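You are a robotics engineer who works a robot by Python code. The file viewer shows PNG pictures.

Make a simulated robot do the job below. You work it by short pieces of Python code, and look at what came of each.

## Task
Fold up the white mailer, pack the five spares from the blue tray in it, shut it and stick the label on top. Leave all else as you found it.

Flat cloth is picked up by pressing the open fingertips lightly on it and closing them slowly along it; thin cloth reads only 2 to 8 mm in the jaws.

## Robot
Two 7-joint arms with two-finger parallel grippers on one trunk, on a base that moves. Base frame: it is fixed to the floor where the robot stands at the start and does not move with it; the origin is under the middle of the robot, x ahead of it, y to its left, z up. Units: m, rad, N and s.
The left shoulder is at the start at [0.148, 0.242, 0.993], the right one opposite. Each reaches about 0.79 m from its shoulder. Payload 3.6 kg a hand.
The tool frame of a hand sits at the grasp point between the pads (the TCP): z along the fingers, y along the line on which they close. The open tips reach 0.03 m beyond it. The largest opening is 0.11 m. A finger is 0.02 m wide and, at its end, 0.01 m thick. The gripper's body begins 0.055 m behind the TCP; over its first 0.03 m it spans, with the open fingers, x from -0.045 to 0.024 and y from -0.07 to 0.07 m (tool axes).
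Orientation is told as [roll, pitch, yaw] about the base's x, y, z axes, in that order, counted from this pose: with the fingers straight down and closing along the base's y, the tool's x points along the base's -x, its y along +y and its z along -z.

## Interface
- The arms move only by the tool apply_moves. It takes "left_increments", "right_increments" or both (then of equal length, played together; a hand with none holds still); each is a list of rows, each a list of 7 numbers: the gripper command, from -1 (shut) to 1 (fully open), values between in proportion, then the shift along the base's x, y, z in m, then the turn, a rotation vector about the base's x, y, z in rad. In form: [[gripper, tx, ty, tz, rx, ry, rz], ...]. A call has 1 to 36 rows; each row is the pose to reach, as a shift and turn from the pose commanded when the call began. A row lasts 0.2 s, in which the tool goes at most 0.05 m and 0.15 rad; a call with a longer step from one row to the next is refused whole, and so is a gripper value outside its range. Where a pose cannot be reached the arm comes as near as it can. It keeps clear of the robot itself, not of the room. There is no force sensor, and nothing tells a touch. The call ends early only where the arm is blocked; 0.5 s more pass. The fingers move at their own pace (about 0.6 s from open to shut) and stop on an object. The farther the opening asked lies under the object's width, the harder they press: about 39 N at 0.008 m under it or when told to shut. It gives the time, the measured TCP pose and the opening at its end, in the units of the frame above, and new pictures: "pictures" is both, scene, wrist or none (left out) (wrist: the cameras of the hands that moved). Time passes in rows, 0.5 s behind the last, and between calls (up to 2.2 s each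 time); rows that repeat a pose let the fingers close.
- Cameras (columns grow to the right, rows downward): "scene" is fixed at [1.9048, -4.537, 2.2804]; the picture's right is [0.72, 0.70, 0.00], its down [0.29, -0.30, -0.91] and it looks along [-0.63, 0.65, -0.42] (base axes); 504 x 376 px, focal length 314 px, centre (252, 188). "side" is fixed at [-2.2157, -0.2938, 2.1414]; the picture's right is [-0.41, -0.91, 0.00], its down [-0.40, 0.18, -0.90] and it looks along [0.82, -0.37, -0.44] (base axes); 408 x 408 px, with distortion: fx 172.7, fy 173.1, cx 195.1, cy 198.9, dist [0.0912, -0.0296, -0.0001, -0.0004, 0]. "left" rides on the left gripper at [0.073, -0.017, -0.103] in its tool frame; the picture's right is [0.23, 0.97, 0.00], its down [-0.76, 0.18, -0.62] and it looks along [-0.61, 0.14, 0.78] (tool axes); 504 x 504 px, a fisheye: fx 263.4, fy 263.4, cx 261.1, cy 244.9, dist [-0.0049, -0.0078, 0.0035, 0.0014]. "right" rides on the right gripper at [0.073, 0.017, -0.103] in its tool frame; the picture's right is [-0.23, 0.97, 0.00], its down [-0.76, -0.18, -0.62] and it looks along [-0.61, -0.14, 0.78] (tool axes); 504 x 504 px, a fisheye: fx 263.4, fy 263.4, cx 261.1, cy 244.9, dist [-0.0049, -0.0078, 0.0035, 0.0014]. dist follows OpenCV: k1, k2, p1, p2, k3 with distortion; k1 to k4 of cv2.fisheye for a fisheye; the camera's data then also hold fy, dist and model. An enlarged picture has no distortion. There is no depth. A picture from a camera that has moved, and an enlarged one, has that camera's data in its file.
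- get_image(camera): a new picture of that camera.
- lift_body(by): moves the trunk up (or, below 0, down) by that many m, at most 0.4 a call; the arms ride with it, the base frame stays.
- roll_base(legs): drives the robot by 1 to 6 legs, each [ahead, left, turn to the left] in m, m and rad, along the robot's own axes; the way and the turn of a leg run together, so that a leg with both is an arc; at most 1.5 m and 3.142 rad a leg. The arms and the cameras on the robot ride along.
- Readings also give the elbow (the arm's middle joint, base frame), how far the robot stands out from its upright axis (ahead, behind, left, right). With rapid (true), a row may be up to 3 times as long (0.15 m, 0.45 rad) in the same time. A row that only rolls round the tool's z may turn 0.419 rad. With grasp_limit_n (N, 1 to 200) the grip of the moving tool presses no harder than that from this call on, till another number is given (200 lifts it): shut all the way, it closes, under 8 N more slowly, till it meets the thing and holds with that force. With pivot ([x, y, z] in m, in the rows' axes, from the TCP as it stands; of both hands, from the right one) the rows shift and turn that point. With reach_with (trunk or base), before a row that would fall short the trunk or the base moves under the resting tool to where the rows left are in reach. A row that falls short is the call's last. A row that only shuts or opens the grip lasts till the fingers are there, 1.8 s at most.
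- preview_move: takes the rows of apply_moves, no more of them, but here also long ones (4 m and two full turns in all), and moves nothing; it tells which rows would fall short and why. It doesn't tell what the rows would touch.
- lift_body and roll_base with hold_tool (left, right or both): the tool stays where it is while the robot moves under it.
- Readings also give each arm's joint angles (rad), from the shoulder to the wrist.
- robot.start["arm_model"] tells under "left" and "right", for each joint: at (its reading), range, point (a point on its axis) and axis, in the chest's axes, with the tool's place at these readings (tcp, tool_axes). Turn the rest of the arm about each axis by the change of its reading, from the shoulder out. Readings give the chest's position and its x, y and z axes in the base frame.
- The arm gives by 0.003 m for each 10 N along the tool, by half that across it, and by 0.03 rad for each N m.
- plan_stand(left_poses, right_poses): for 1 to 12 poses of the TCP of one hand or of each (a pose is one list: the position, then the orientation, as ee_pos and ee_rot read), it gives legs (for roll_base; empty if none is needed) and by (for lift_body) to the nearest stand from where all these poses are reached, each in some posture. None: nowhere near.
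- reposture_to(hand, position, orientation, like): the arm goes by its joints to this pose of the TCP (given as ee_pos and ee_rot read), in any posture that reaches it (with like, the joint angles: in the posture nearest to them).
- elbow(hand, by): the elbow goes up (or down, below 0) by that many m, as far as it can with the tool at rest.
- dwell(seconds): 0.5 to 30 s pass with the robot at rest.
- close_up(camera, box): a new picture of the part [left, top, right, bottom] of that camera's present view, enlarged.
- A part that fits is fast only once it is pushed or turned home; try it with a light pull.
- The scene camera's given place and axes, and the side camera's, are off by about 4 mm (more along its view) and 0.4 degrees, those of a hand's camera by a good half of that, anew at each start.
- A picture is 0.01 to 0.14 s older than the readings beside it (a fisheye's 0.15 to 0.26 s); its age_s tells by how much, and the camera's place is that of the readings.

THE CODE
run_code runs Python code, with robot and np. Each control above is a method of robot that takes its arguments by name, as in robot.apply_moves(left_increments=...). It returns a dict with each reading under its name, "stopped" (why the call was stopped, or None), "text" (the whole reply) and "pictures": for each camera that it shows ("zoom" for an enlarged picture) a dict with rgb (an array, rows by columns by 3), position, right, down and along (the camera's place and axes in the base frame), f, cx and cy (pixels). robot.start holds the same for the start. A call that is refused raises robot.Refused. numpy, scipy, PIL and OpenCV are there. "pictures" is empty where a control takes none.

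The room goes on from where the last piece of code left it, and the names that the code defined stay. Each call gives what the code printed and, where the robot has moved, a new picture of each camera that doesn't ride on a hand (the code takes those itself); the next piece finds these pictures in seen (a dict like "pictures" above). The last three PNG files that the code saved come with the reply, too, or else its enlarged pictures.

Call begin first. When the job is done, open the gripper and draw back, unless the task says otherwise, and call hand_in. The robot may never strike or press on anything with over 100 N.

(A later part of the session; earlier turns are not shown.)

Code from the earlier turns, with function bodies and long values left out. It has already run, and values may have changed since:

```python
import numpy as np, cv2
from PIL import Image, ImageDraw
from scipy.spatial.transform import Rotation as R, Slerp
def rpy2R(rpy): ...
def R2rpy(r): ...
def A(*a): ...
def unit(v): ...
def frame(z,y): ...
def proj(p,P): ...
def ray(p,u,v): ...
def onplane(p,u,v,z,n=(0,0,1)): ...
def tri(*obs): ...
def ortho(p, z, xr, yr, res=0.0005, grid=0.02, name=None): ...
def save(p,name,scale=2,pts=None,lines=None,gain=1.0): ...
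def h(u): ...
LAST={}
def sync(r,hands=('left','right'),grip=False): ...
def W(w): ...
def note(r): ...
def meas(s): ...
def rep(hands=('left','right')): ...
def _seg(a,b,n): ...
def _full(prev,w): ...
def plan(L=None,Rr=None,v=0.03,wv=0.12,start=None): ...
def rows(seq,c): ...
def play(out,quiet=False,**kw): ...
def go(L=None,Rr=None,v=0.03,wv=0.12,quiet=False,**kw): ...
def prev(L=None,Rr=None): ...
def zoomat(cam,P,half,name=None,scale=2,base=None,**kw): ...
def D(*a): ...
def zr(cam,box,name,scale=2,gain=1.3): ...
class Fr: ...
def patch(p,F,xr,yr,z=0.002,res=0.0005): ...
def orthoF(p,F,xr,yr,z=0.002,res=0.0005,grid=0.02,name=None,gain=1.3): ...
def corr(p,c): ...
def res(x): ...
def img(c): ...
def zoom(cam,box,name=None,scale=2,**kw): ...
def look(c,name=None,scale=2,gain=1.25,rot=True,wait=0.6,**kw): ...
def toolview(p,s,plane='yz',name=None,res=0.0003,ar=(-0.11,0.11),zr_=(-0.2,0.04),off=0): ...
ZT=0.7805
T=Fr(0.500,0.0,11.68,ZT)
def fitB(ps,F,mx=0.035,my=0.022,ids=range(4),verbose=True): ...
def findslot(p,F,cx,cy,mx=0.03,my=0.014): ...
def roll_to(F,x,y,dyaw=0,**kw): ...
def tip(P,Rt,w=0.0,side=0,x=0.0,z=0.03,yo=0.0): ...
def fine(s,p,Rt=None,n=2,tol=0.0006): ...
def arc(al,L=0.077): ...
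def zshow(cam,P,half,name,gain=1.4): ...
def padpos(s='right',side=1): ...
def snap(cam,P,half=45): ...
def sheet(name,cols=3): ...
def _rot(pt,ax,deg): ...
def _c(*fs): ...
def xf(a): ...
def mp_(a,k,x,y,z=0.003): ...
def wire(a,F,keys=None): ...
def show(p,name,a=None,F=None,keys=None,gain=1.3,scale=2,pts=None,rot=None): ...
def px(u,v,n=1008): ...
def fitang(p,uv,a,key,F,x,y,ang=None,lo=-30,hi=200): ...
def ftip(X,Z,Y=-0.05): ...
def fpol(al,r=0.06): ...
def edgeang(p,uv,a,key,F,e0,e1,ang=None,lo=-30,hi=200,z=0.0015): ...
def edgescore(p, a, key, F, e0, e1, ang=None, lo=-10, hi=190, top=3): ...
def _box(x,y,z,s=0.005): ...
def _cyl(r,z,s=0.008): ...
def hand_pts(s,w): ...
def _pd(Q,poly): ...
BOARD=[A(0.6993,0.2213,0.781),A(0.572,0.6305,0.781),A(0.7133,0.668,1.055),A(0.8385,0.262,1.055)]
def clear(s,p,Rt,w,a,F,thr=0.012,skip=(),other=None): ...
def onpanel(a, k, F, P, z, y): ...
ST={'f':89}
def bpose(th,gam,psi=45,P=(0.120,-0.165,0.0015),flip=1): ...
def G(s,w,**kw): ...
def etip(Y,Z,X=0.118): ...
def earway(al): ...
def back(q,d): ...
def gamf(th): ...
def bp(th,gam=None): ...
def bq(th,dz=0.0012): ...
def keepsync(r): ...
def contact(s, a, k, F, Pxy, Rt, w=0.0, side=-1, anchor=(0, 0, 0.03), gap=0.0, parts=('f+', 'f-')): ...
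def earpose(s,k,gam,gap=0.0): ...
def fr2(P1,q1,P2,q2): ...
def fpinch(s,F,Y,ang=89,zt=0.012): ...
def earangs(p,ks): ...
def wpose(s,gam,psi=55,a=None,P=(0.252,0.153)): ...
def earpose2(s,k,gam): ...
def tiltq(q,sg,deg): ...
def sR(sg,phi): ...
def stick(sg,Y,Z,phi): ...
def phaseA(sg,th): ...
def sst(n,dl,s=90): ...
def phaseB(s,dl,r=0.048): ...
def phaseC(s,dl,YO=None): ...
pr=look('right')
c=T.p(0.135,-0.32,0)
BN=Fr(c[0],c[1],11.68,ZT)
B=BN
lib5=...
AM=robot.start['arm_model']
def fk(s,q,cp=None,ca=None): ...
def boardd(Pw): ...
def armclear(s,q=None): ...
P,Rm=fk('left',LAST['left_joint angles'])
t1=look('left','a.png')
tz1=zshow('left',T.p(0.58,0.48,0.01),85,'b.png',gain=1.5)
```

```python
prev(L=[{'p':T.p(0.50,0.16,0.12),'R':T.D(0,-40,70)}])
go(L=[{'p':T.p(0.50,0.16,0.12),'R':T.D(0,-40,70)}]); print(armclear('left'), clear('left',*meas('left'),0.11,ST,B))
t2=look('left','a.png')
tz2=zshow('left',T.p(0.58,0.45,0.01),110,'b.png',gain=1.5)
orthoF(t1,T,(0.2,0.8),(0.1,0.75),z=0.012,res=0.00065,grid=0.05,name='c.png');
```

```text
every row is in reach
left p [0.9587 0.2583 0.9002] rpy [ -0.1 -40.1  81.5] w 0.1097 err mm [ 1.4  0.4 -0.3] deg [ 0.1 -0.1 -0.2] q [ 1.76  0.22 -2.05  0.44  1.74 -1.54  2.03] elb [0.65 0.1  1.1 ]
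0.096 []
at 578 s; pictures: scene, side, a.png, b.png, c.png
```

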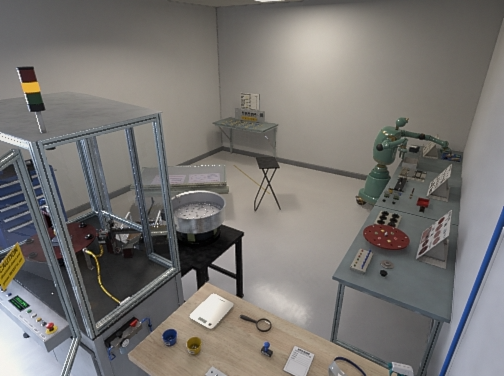

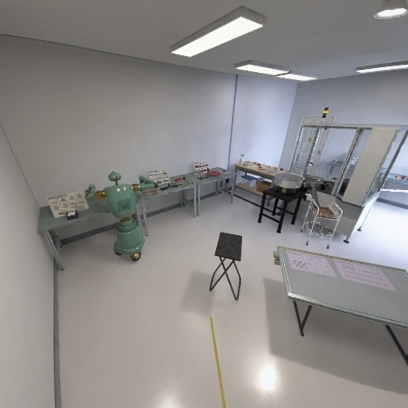

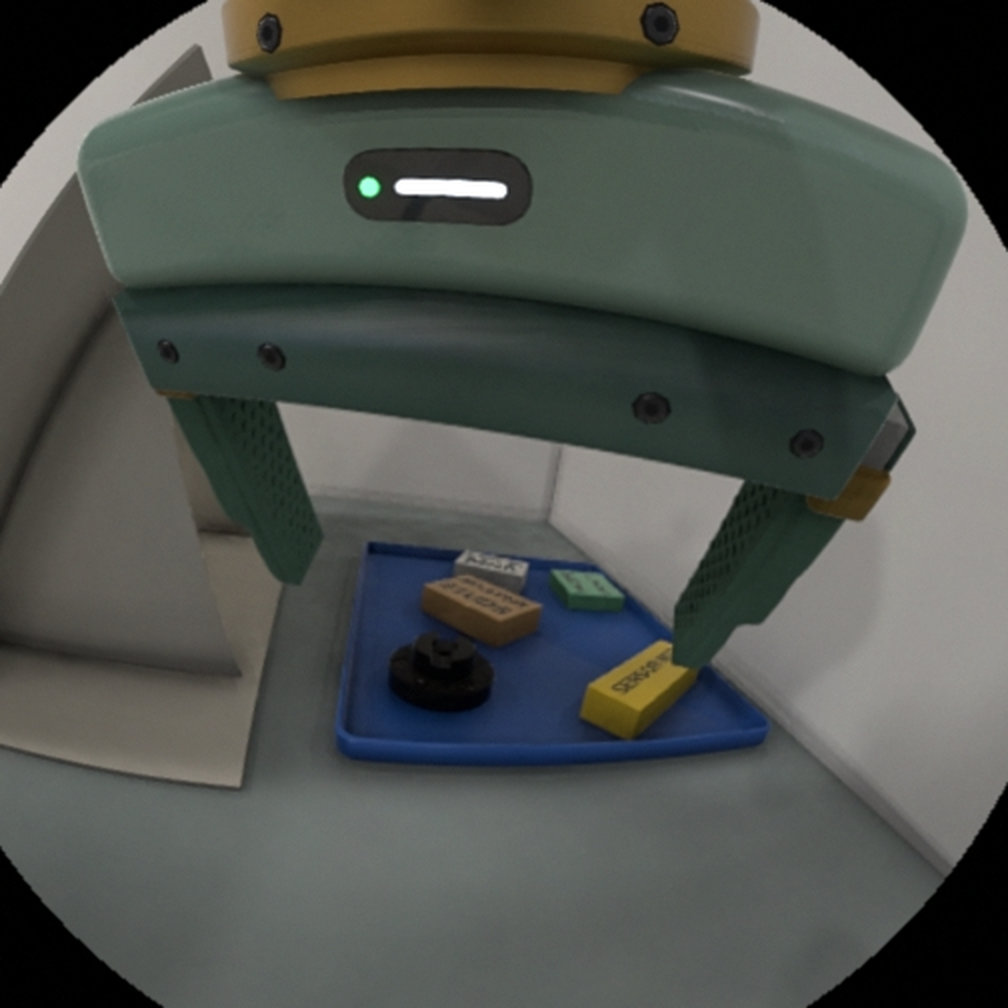

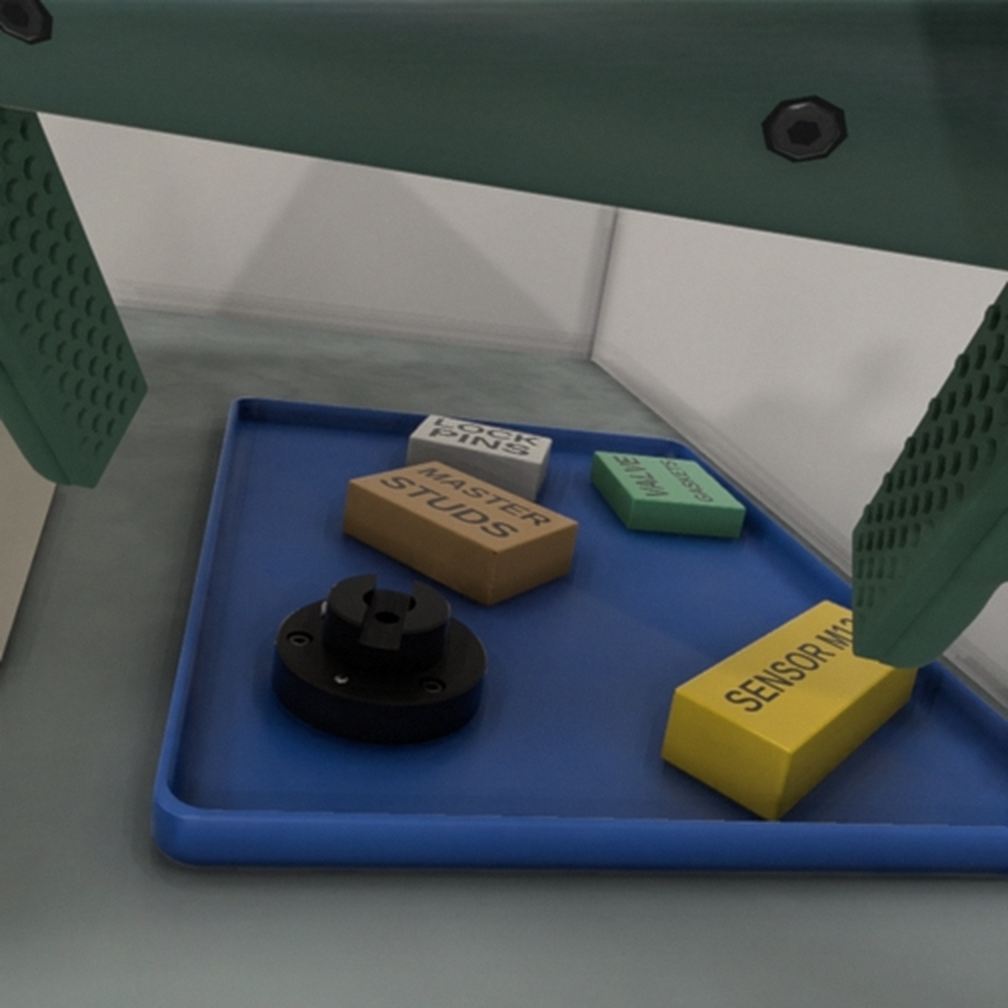

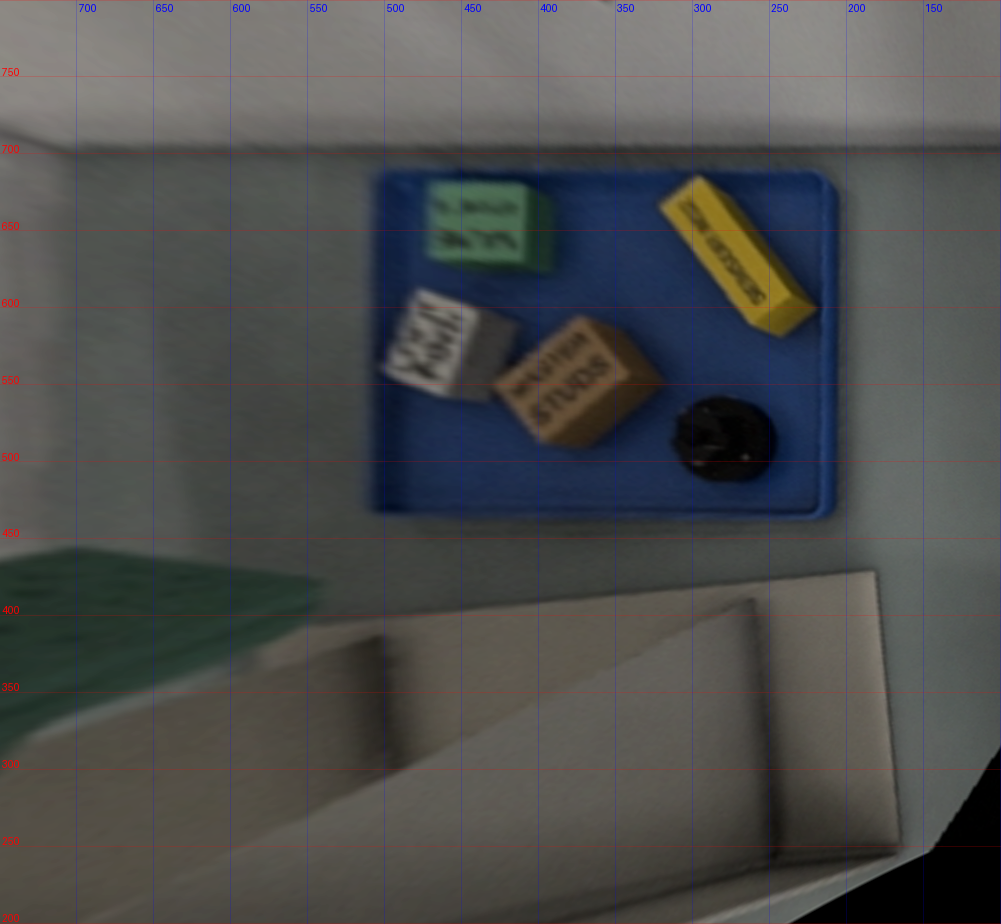

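```python
def tr2(a,b,pa=None,pb=None):
    X,e=tri((pa or tz1,*px(*a)),(pb or tz2,*px(*b))); return T.inv(X),e
for k,(a,b) in {'brownN':((527,657),(494,552)),'brownNb':((522,706),(488,603)),'yelN':((796,905),(793,750)),'yelNb':((783,962),(775,819)),'greenFR':((808,535),(743,510)),'greyFL':((441,472),(410,440)),'nesthole':((413,773),(385,617)),'nestpin':((370,854),(341,680))}.items(): print(k,tr2(a,b))
for k,(a,b) in {'cornerNL':((340,800),(342,736)),'cornerNR':((641,769),(765,722)),'cornerFL':((338,602),(368,544)),'plate':((280,843),(241,786)),'gusset':((260,754),(238,674))}.items(): print(k,tr2(a,b,t1,t2))
print('rim bottom',T.inv(onplane(tz2,*px(500,868),ZT)), 'rim top at z=.012',T.inv(onplane(tz2,*px(500,817),ZT+0.012)))
orthoF(tz2,T,(0.44,0.56),(0.19,0.33),z=0.012,res=0.00015,grid=0.01,name='c.png',gain=1.8);
```

```text
brownN (array([0.5529, 0.3277, 0.0235]), [0.0006, 0.0006])
brownNb (array([0.5529, 0.326 , 0.0069]), [0.0008, 0.0008])
yelN (array([0.6015, 0.224 , 0.0261]), [0.0002, 0.0002])
yelNb (array([0.6012, 0.2241, 0.0081]), [0.0002, 0.0002])
greenFR (array([0.6759, 0.4044, 0.0156]), [0.0002, 0.0002])
greyFL (array([0.5405, 0.4489, 0.0189]), [0.0011, 0.0011])
nesthole (array([0.5141, 0.2813, 0.0235]), [0.0005, 0.0005])
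nestpin (array([0.5023, 0.2618, 0.0164]), [0.0006, 0.0006])
cornerNL (array([0.467 , 0.2213, 0.01  ]), [0.0004, 0.0004])
cornerNR (array([0.6863, 0.2207, 0.0122]), [0.0001, 0.0001])
cornerFL (array([0.4688, 0.4987, 0.0127]), [0.0004, 0.0004])
plate (array([0.4283, 0.1911, 0.0014]), [0.0011, 0.0011])
gusset (array([0.4099, 0.2685, 0.0055]), [0.0005, 0.0005])
rim bottom [0.5363 0.218  0.    ] rim top at z=.012 [0.5346 0.2185 0.012 ]
at 578 s; pictures: c.png
```

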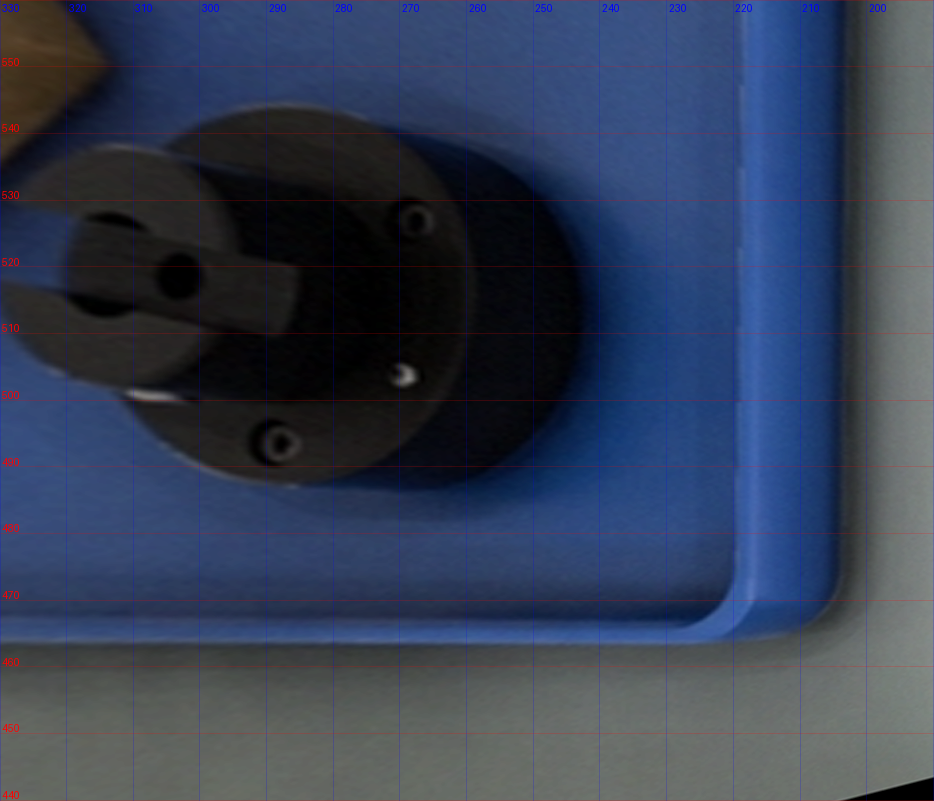

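```python
import inspect
print(rep())
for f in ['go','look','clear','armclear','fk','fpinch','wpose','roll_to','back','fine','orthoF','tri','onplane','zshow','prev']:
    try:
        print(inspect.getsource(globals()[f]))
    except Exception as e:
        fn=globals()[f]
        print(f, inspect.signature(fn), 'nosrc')
print(BOARD)
pL=look('left','l.png')
```

```text
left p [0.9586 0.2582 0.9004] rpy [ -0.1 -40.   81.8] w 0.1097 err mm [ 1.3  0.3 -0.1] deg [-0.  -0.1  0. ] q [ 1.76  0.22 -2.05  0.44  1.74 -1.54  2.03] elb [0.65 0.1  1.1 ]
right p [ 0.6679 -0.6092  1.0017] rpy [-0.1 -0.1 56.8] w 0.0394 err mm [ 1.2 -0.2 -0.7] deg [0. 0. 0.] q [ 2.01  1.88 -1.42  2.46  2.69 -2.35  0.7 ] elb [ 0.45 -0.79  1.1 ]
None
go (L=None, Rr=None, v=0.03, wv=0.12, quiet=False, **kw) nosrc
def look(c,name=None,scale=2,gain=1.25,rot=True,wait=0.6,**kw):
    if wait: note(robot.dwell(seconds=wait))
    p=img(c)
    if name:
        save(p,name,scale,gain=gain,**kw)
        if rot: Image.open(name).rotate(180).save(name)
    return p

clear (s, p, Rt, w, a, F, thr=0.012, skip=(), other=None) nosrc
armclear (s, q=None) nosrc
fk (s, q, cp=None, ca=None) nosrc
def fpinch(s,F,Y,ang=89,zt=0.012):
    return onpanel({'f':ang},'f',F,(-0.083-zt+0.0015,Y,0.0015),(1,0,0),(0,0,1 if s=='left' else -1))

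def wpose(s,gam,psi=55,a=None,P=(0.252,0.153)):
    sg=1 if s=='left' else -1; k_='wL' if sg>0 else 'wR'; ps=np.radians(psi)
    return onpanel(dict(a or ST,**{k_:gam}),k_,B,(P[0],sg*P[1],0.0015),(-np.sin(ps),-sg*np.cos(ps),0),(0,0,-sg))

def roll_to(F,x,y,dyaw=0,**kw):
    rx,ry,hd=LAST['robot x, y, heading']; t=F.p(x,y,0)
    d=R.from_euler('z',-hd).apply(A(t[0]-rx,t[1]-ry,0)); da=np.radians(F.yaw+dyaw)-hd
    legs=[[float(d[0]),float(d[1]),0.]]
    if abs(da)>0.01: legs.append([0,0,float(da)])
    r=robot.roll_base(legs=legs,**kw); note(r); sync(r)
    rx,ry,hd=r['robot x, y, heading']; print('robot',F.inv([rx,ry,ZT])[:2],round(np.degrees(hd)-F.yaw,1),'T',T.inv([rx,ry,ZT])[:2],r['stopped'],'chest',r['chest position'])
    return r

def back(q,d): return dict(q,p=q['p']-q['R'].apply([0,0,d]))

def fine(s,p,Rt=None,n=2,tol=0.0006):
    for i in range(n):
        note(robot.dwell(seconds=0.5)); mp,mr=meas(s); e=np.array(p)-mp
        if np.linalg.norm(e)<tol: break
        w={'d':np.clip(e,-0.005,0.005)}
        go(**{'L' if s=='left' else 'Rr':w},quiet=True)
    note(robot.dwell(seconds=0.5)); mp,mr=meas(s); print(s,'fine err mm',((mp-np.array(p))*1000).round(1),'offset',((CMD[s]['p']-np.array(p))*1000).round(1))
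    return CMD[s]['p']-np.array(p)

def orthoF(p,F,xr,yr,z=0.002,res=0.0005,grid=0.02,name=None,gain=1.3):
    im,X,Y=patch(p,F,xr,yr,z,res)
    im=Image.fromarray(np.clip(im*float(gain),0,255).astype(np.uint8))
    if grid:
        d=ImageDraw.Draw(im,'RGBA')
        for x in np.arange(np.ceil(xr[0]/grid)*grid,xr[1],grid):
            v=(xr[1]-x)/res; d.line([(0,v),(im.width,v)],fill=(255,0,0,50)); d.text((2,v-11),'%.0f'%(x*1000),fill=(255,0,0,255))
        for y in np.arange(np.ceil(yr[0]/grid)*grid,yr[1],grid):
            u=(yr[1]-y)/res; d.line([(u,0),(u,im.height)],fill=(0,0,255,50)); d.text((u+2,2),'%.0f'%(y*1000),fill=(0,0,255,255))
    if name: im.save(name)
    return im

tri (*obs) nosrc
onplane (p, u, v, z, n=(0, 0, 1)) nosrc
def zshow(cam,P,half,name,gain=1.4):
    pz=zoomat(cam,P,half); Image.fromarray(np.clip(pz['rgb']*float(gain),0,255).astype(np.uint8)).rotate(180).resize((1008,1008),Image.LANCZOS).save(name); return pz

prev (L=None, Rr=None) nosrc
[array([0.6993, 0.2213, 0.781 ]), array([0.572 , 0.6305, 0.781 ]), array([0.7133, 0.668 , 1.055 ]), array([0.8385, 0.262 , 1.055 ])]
at 578 s; pictures: scene, side, l.png
```

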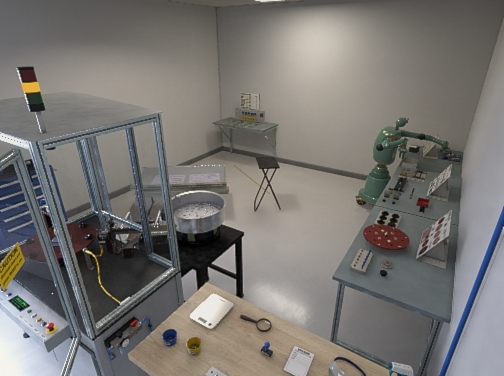

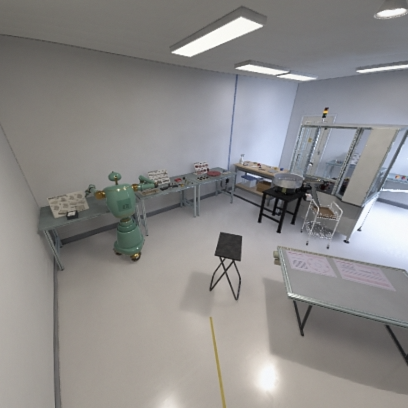

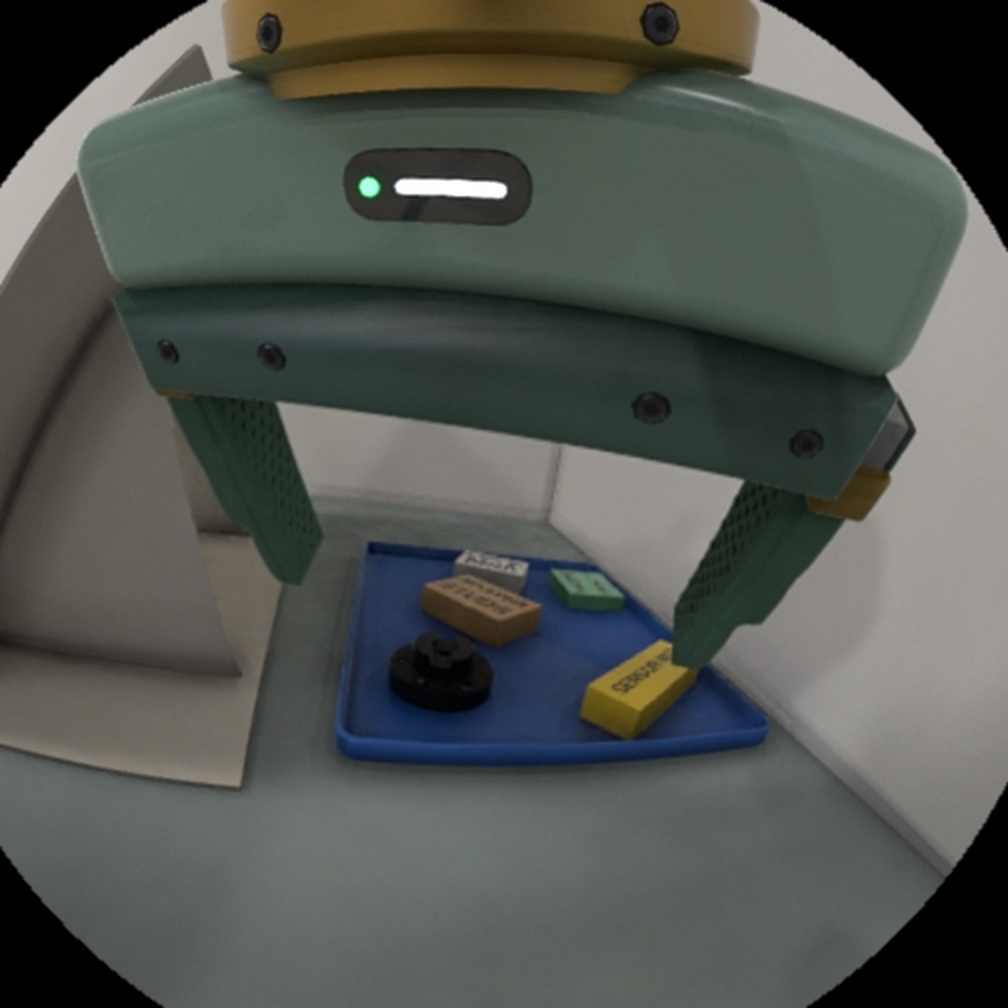

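```python
for k,v in LAST.items():
    if k not in('text','pictures'): print(k,v)
print(armclear('left'))
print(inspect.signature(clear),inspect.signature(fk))
o=fk('left',LAST['left joint angles'] if 'left joint angles' in LAST else None) if False else None
am=robot.start['arm_model']['left']; print(am)
```

```text
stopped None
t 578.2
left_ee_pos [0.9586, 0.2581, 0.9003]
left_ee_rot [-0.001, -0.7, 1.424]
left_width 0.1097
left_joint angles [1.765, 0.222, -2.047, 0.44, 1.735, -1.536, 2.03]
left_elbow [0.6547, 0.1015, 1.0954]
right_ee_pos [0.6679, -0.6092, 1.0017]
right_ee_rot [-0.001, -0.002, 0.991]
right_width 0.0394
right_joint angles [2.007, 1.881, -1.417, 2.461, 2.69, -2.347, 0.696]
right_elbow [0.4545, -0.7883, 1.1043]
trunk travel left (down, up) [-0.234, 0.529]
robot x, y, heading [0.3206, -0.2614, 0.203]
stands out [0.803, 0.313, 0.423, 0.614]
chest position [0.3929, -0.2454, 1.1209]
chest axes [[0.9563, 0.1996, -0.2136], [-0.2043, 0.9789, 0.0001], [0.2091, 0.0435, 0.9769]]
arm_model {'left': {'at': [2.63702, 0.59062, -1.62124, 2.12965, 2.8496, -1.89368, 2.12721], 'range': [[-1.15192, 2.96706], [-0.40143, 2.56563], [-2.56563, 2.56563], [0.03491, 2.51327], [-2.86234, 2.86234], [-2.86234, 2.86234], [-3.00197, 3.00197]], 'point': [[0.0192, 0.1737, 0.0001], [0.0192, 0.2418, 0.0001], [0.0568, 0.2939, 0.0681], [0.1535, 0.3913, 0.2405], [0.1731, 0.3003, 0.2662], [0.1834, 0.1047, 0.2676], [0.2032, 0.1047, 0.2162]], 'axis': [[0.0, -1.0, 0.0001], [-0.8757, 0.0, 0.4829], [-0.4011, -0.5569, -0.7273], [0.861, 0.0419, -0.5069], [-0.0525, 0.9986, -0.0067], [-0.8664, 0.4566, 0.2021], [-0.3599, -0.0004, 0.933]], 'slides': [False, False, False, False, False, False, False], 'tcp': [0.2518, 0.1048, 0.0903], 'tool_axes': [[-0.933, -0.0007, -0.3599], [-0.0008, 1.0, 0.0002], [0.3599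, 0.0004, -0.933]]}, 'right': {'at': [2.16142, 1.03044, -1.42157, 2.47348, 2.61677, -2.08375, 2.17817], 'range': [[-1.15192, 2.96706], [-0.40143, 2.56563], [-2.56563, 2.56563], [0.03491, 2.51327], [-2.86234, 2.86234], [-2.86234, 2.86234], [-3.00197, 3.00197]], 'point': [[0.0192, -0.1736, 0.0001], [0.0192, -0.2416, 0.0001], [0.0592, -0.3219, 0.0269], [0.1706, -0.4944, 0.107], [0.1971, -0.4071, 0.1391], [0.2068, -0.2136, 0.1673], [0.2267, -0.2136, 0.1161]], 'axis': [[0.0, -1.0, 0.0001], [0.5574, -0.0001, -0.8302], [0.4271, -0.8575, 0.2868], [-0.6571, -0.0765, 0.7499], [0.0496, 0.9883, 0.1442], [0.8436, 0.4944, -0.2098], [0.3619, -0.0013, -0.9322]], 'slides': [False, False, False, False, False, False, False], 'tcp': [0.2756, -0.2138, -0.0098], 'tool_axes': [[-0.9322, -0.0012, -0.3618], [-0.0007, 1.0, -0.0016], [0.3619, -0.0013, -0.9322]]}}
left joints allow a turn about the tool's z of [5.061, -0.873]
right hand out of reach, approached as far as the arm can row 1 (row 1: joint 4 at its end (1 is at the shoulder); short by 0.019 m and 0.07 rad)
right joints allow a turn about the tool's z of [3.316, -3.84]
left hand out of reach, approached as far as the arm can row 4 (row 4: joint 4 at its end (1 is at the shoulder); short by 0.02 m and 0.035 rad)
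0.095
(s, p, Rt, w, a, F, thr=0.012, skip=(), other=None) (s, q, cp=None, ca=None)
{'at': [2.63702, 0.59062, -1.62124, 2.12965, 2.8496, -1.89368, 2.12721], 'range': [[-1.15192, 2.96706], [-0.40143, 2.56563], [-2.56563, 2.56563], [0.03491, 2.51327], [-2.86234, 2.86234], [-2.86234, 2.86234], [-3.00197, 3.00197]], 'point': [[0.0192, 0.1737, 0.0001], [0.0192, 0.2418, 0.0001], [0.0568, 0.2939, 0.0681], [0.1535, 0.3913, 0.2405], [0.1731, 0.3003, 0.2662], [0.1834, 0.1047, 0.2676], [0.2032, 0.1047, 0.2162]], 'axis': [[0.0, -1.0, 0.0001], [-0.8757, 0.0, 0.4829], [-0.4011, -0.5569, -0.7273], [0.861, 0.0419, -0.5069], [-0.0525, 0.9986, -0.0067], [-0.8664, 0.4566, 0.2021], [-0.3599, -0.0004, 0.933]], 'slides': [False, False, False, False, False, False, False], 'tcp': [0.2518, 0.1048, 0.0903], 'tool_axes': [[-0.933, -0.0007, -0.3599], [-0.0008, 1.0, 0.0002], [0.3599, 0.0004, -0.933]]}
at 578 s; pictures: none, as the robot has not moved
```

```python
r=robot.roll_base(legs=[[0,0,-0.31]],hold_tool='left'); note(r); sync(r)
rx,ry,hd=r['robot x, y, heading']; print(T.inv([rx,ry,ZT]),np.degrees(hd)-T.yaw,r['stopped'])
rep(); print(armclear('left'), T.inv(LAST['left_elbow']), T.inv(LAST['left_ee_pos']), T.inv(LAST['right_ee_pos']))
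zoom('scene',[380,115,460,175],'s.png')
```

```text
[-0.2317 -0.217   0.    ] -17.86794418741289 None
left p [0.9597 0.2546 0.9   ] rpy [ -0.3 -39.8  81.4] w 0.1097 err mm [0. 0. 0.] deg [0. 0. 0.] q [ 2.    0.9  -2.23  1.16  1.67 -1.6   2.38] elb [0.67 0.18 1.15]
right p [ 0.5412 -0.701   1.0022] rpy [-0.1 -0.1 38.8] w 0.0394 err mm [0. 0. 0.] deg [0. 0. 0.] q [ 2.01  1.88 -1.43  2.46  2.68 -2.34  0.69] elb [ 0.29 -0.81  1.11]
0.073 [0.2038 0.1381 0.3652] [0.5017 0.1563 0.1195] [-0.1016 -0.6948  0.2217]
at 581 s; pictures: scene, side, s.png
```

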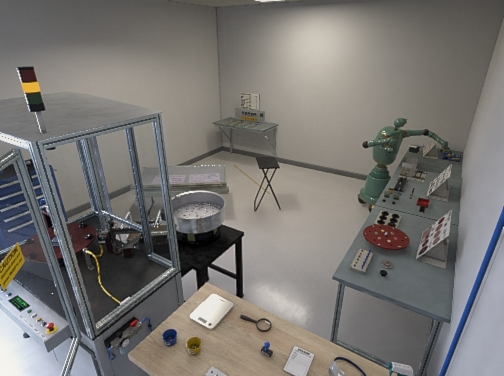

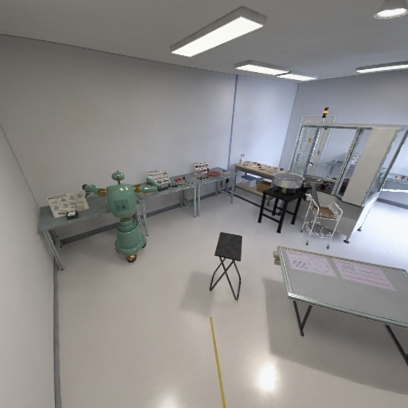

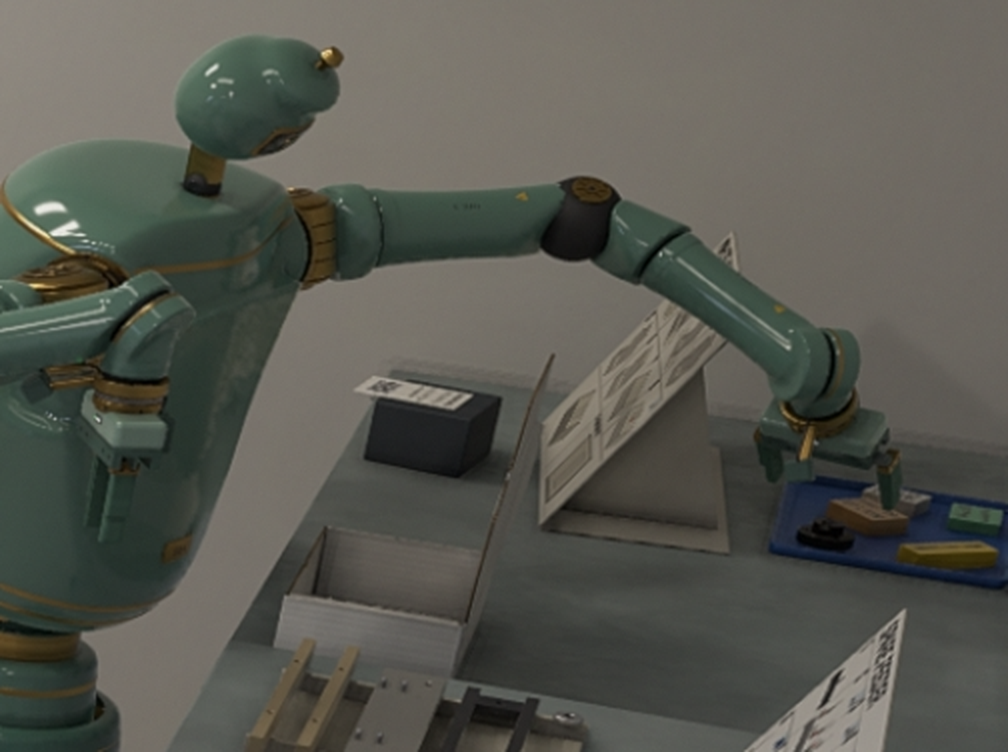

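```python
Rt=T.D(0,-40,90); zd=Rt.apply([0,0,1])
def tipq(u,v,z,Rt=Rt,**k): return dict(p=T.p(u,v,z)-Rt.apply([0,0,0.03]),R=Rt,**k)
print(clear('left',tipq(0.4653,0.243,0.009)['p'],Rt,0.024,ST,B))
print(prev(L=[tipq(0.47,0.19,0.07),tipq(0.4653,0.215,0.045),tipq(0.4653,0.243,0.009)]))
go(L=[tipq(0.47,0.18,0.08,w=0.024)],v=0.02,wv=0.08)
print(armclear('left'),T.inv(LAST['left_elbow']))
go(L=[tipq(0.4653,0.215,0.045)],v=0.02)
print(armclear('left'),T.inv(LAST['left_elbow']))
p1=look('left','l.png')
orthoF(p1,T,(0.41,0.60),(0.17,0.36),z=0.012,res=0.00025,grid=0.01,name='o.png')
```

```text
['f+-table 3', 'f--table 3']
every row is in reach
{'stopped': None, 'text': 'every row is in reach', 'every row is in reach': '', 'pictures': {}}
left p [0.9266 0.2527 0.8837] rpy [ -0.1 -40.1 101.9] w 0.0237 err mm [-1.1  0.2  0.2] deg [ 0.1 -0.   0.2] q [ 1.9   0.85 -2.18  1.06  1.87 -1.84  2.72] elb [0.68 0.16 1.13]
0.075 [0.2121 0.1237 0.3486]
left p [0.9156 0.2847 0.8487] rpy [  0.1 -40.1 101.8] w 0.0237 err mm [-0.4 -1.2  0.2] deg [0.1 0.1 0.2] q [ 1.8   0.9  -2.12  1.    1.76 -1.74  2.64] elb [0.67 0.17 1.11]
0.048 [0.2063 0.1345 0.3282]
at 585 s; pictures: scene, side, l.png, o.png
```

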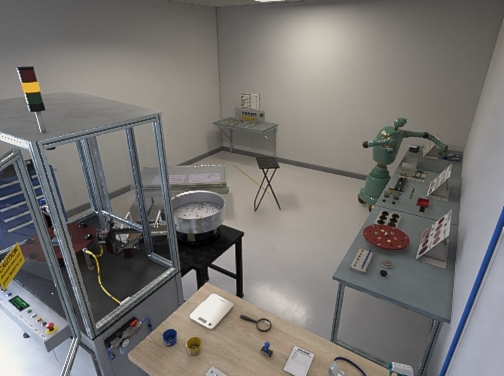

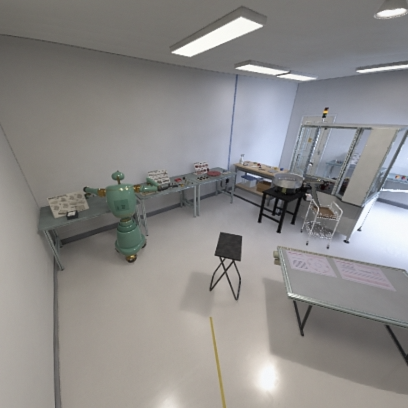

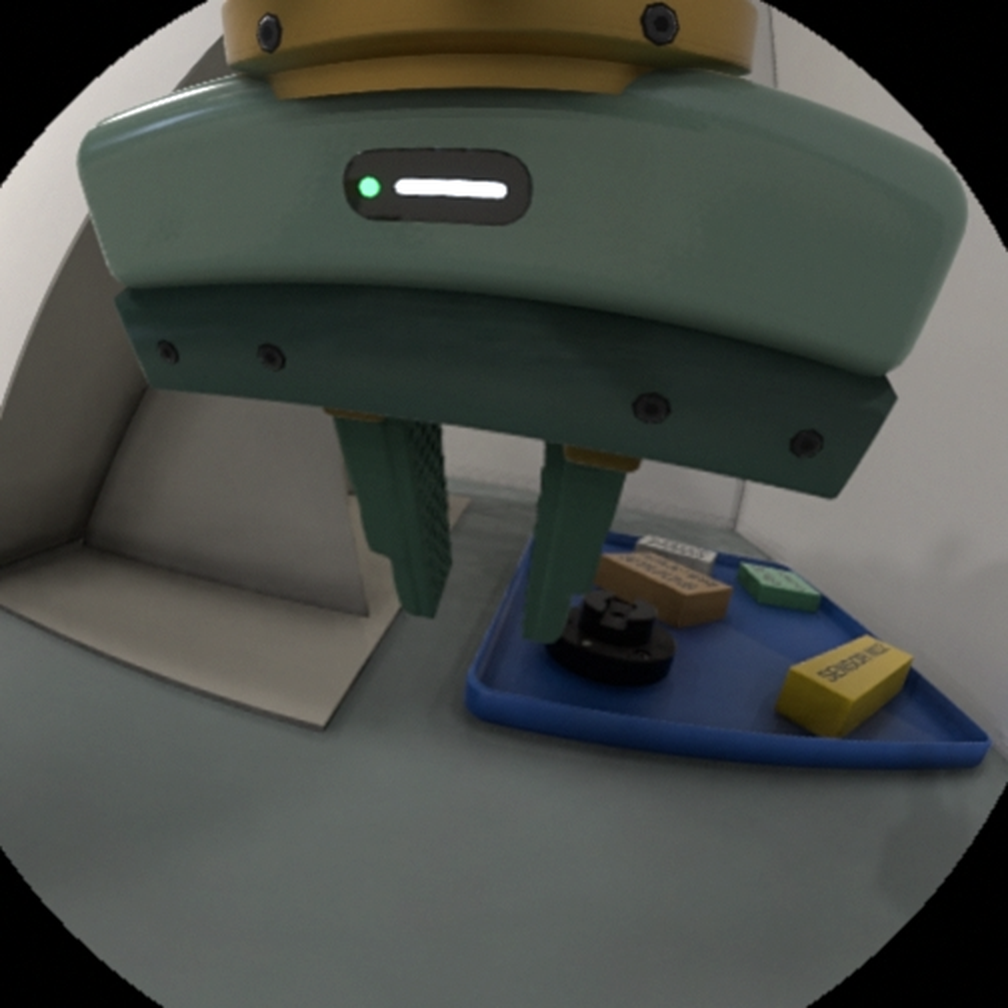

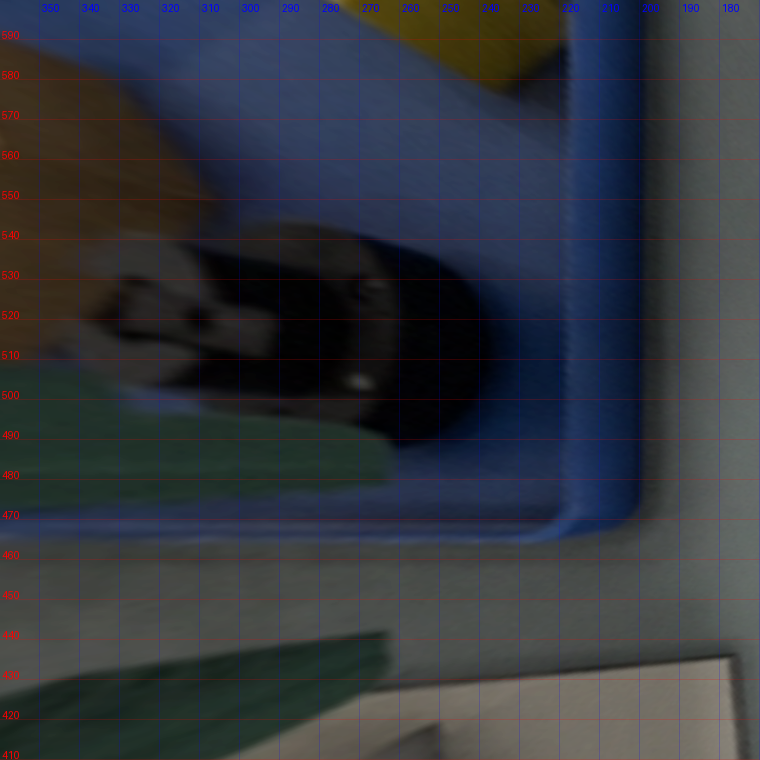

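```python
r=robot.elbow(hand='left',by=0.05); note(r); sync(r); print(armclear('left'),T.inv(LAST['left_elbow']))
go(L=[tipq(0.4655,0.244,0.028)],v=0.012)
print(armclear('left'),T.inv(LAST['left_elbow']))
go(L=[tipq(0.4655,0.246,0.0112)],v=0.006)
fine('left',tipq(0.4655,0.246,0.0112)['p'])
print(armclear('left'),T.inv(LAST['left_elbow']))
p2=look('left','l0.png')
```

```text
0.058 [0.219  0.1114 0.3565]
left p [0.9093 0.3143 0.8299] rpy [ -0.1 -40.  101.7] w 0.0237 err mm [-1.1 -0.  -1.6] deg [ 0. -0. -0.] q [ 1.88  0.85 -2.44  0.94  1.88 -1.49  2.52] elb [0.68 0.17 1.12]
0.033 [0.2106 0.1254 0.3395]
left p [0.9093 0.3165 0.8143] rpy [ -0.1 -40.  101.7] w 0.0237 err mm [-0.7  0.2 -0.4] deg [ 0. -0. -0.] q [ 1.79  0.86 -2.33  0.89  1.82 -1.5   2.52] elb [0.68 0.17 1.1 ]
left fine err mm [-0.6 -0.1 -0.2] offset [0. 0. 0.]
0.031 [0.2135 0.128  0.3212]
at 589 s; pictures: scene, side, l0.png
```

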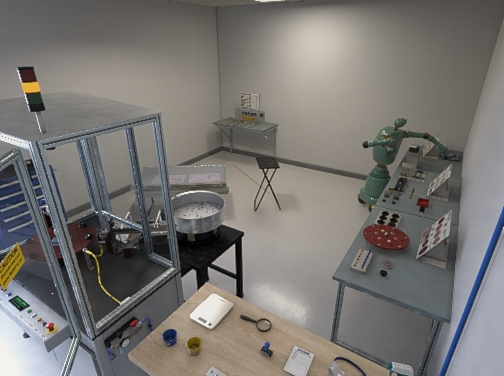

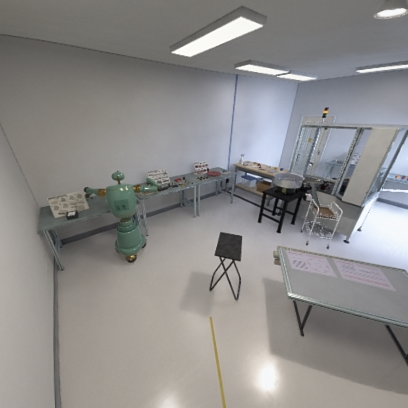

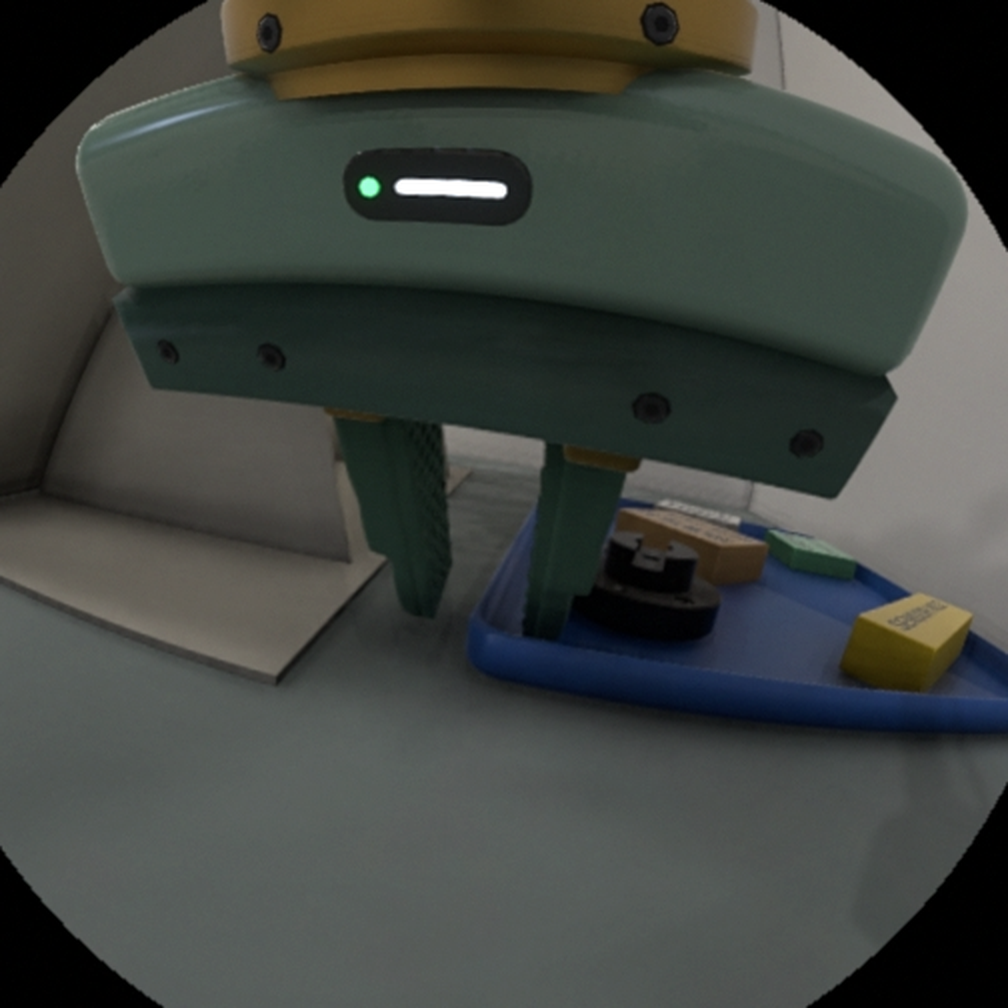

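```python
go(L=[dict(g=-1,n=5)])
pa=look('left',None); m0=meas('left')[0]
go(L=[dict(d=T.v(0,-0.005,0))],v=0.002)
pb=look('left','l.png'); m1=meas('left')[0]
print(T.inv(m1)-T.inv(m0))
a=np.array(orthoF(pa,T,(0.41,0.71),(0.17,0.32),z=0.012,res=0.0003,grid=0.01)); b=np.array(orthoF(pb,T,(0.41,0.71),(0.17,0.32),z=0.012,res=0.0003,grid=0.01))
Image.fromarray(np.hstack([a,b])).save('o.png')
```

```text
left p [0.9097 0.3165 0.8141] rpy [  0.5 -40.  101.5] w 0.0024 err mm [-0.3  0.2 -0.6] deg [-0.   0.4  0.1] q [ 1.79  0.86 -2.33  0.89  1.82 -1.5   2.51] elb [0.68 0.17 1.1 ]
left p [0.9112 0.3134 0.8144] rpy [  0.3 -40.1 101.6] w 0.0024 err mm [ 0.2  2.  -0.3] deg [0.1 0.2 0.1] q [ 1.76  0.88 -2.22  0.9   1.77 -1.56  2.53] elb [0.68 0.17 1.09]
[ 0.0008 -0.0038  0.0003]
at 594 s; pictures: scene, side, l.png, o.png
```

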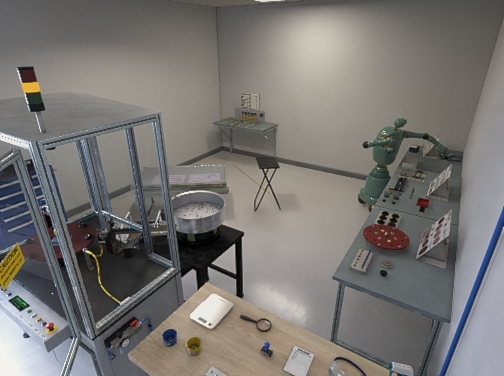

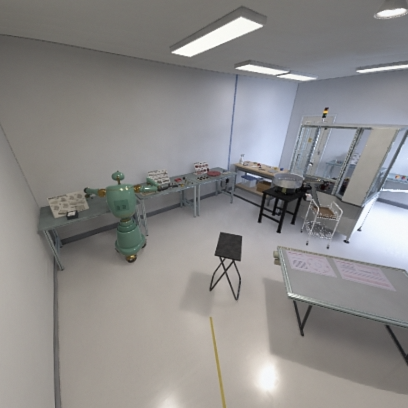

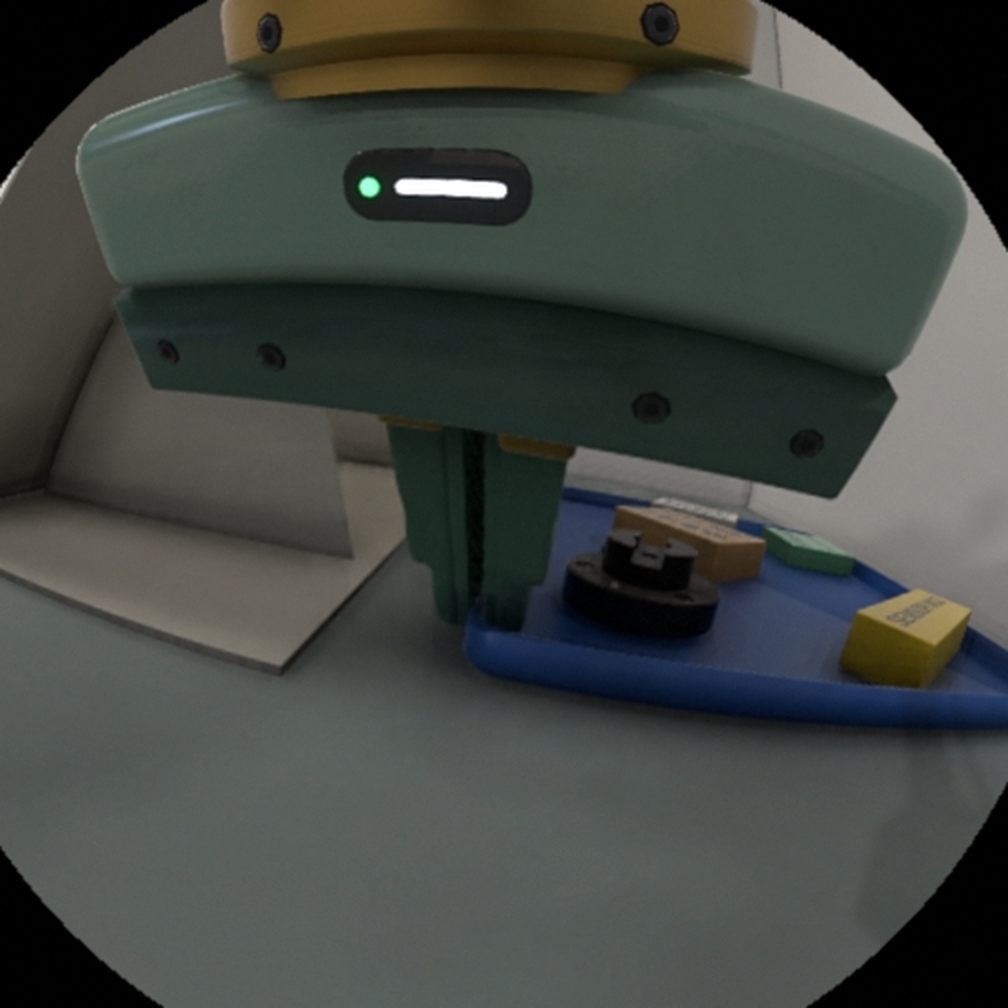

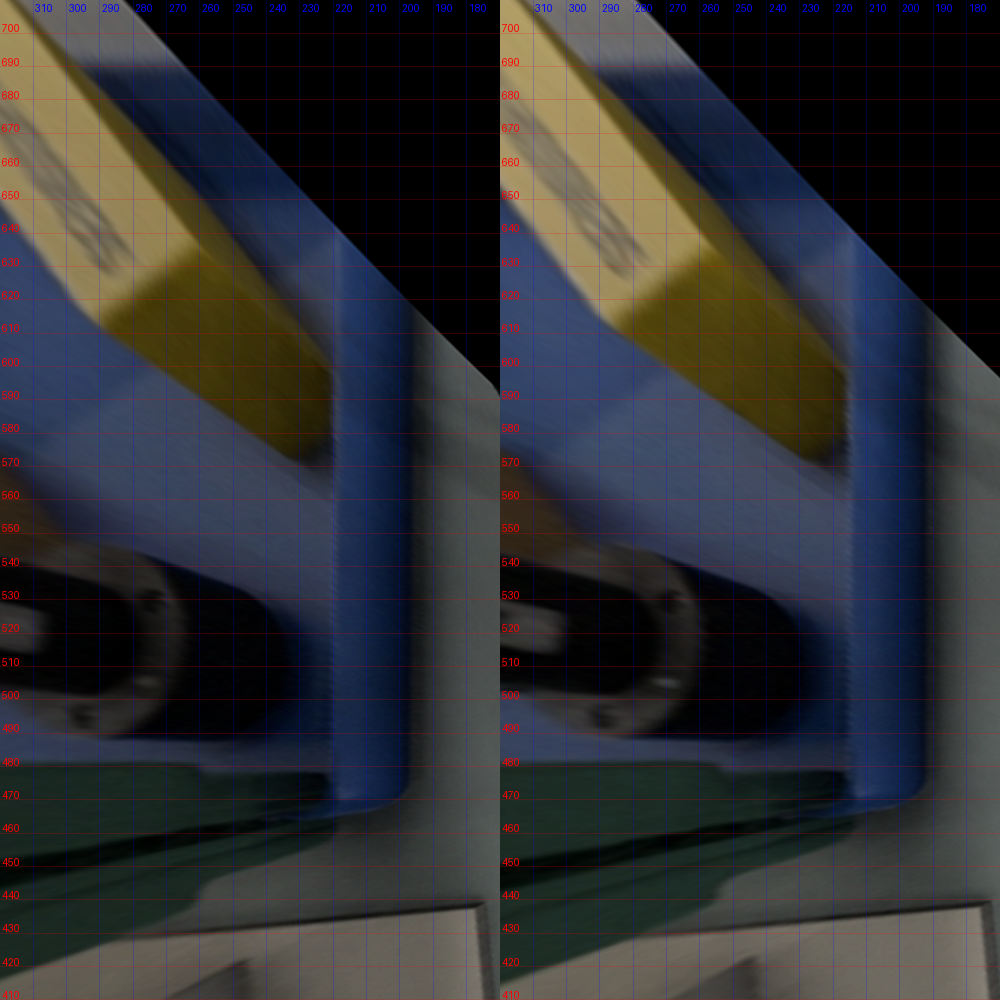

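```python
go(L=[tipq(0.4655,0.16,0.0116)],v=0.008)
print(armclear('left'),T.inv(LAST['left_elbow']))
pb=look('left','l.png')
orthoF(pb,T,(0.41,0.71),(0.08,0.44),z=0.012,res=0.0004,grid=0.02,name='o.png')
```

```text
left p [0.9268 0.2315 0.8147] rpy [  0.3 -39.9 101.8] w 0.0024 err mm [-0.6 -0.5 -0.4] deg [-0.1  0.2  0.4] q [ 1.78  0.77 -2.2   1.    1.84 -1.7   2.75] elb [0.69 0.15 1.1 ]
0.086 [0.2203 0.1028 0.3178]
at 597 s; pictures: scene, side, l.png, o.png
```

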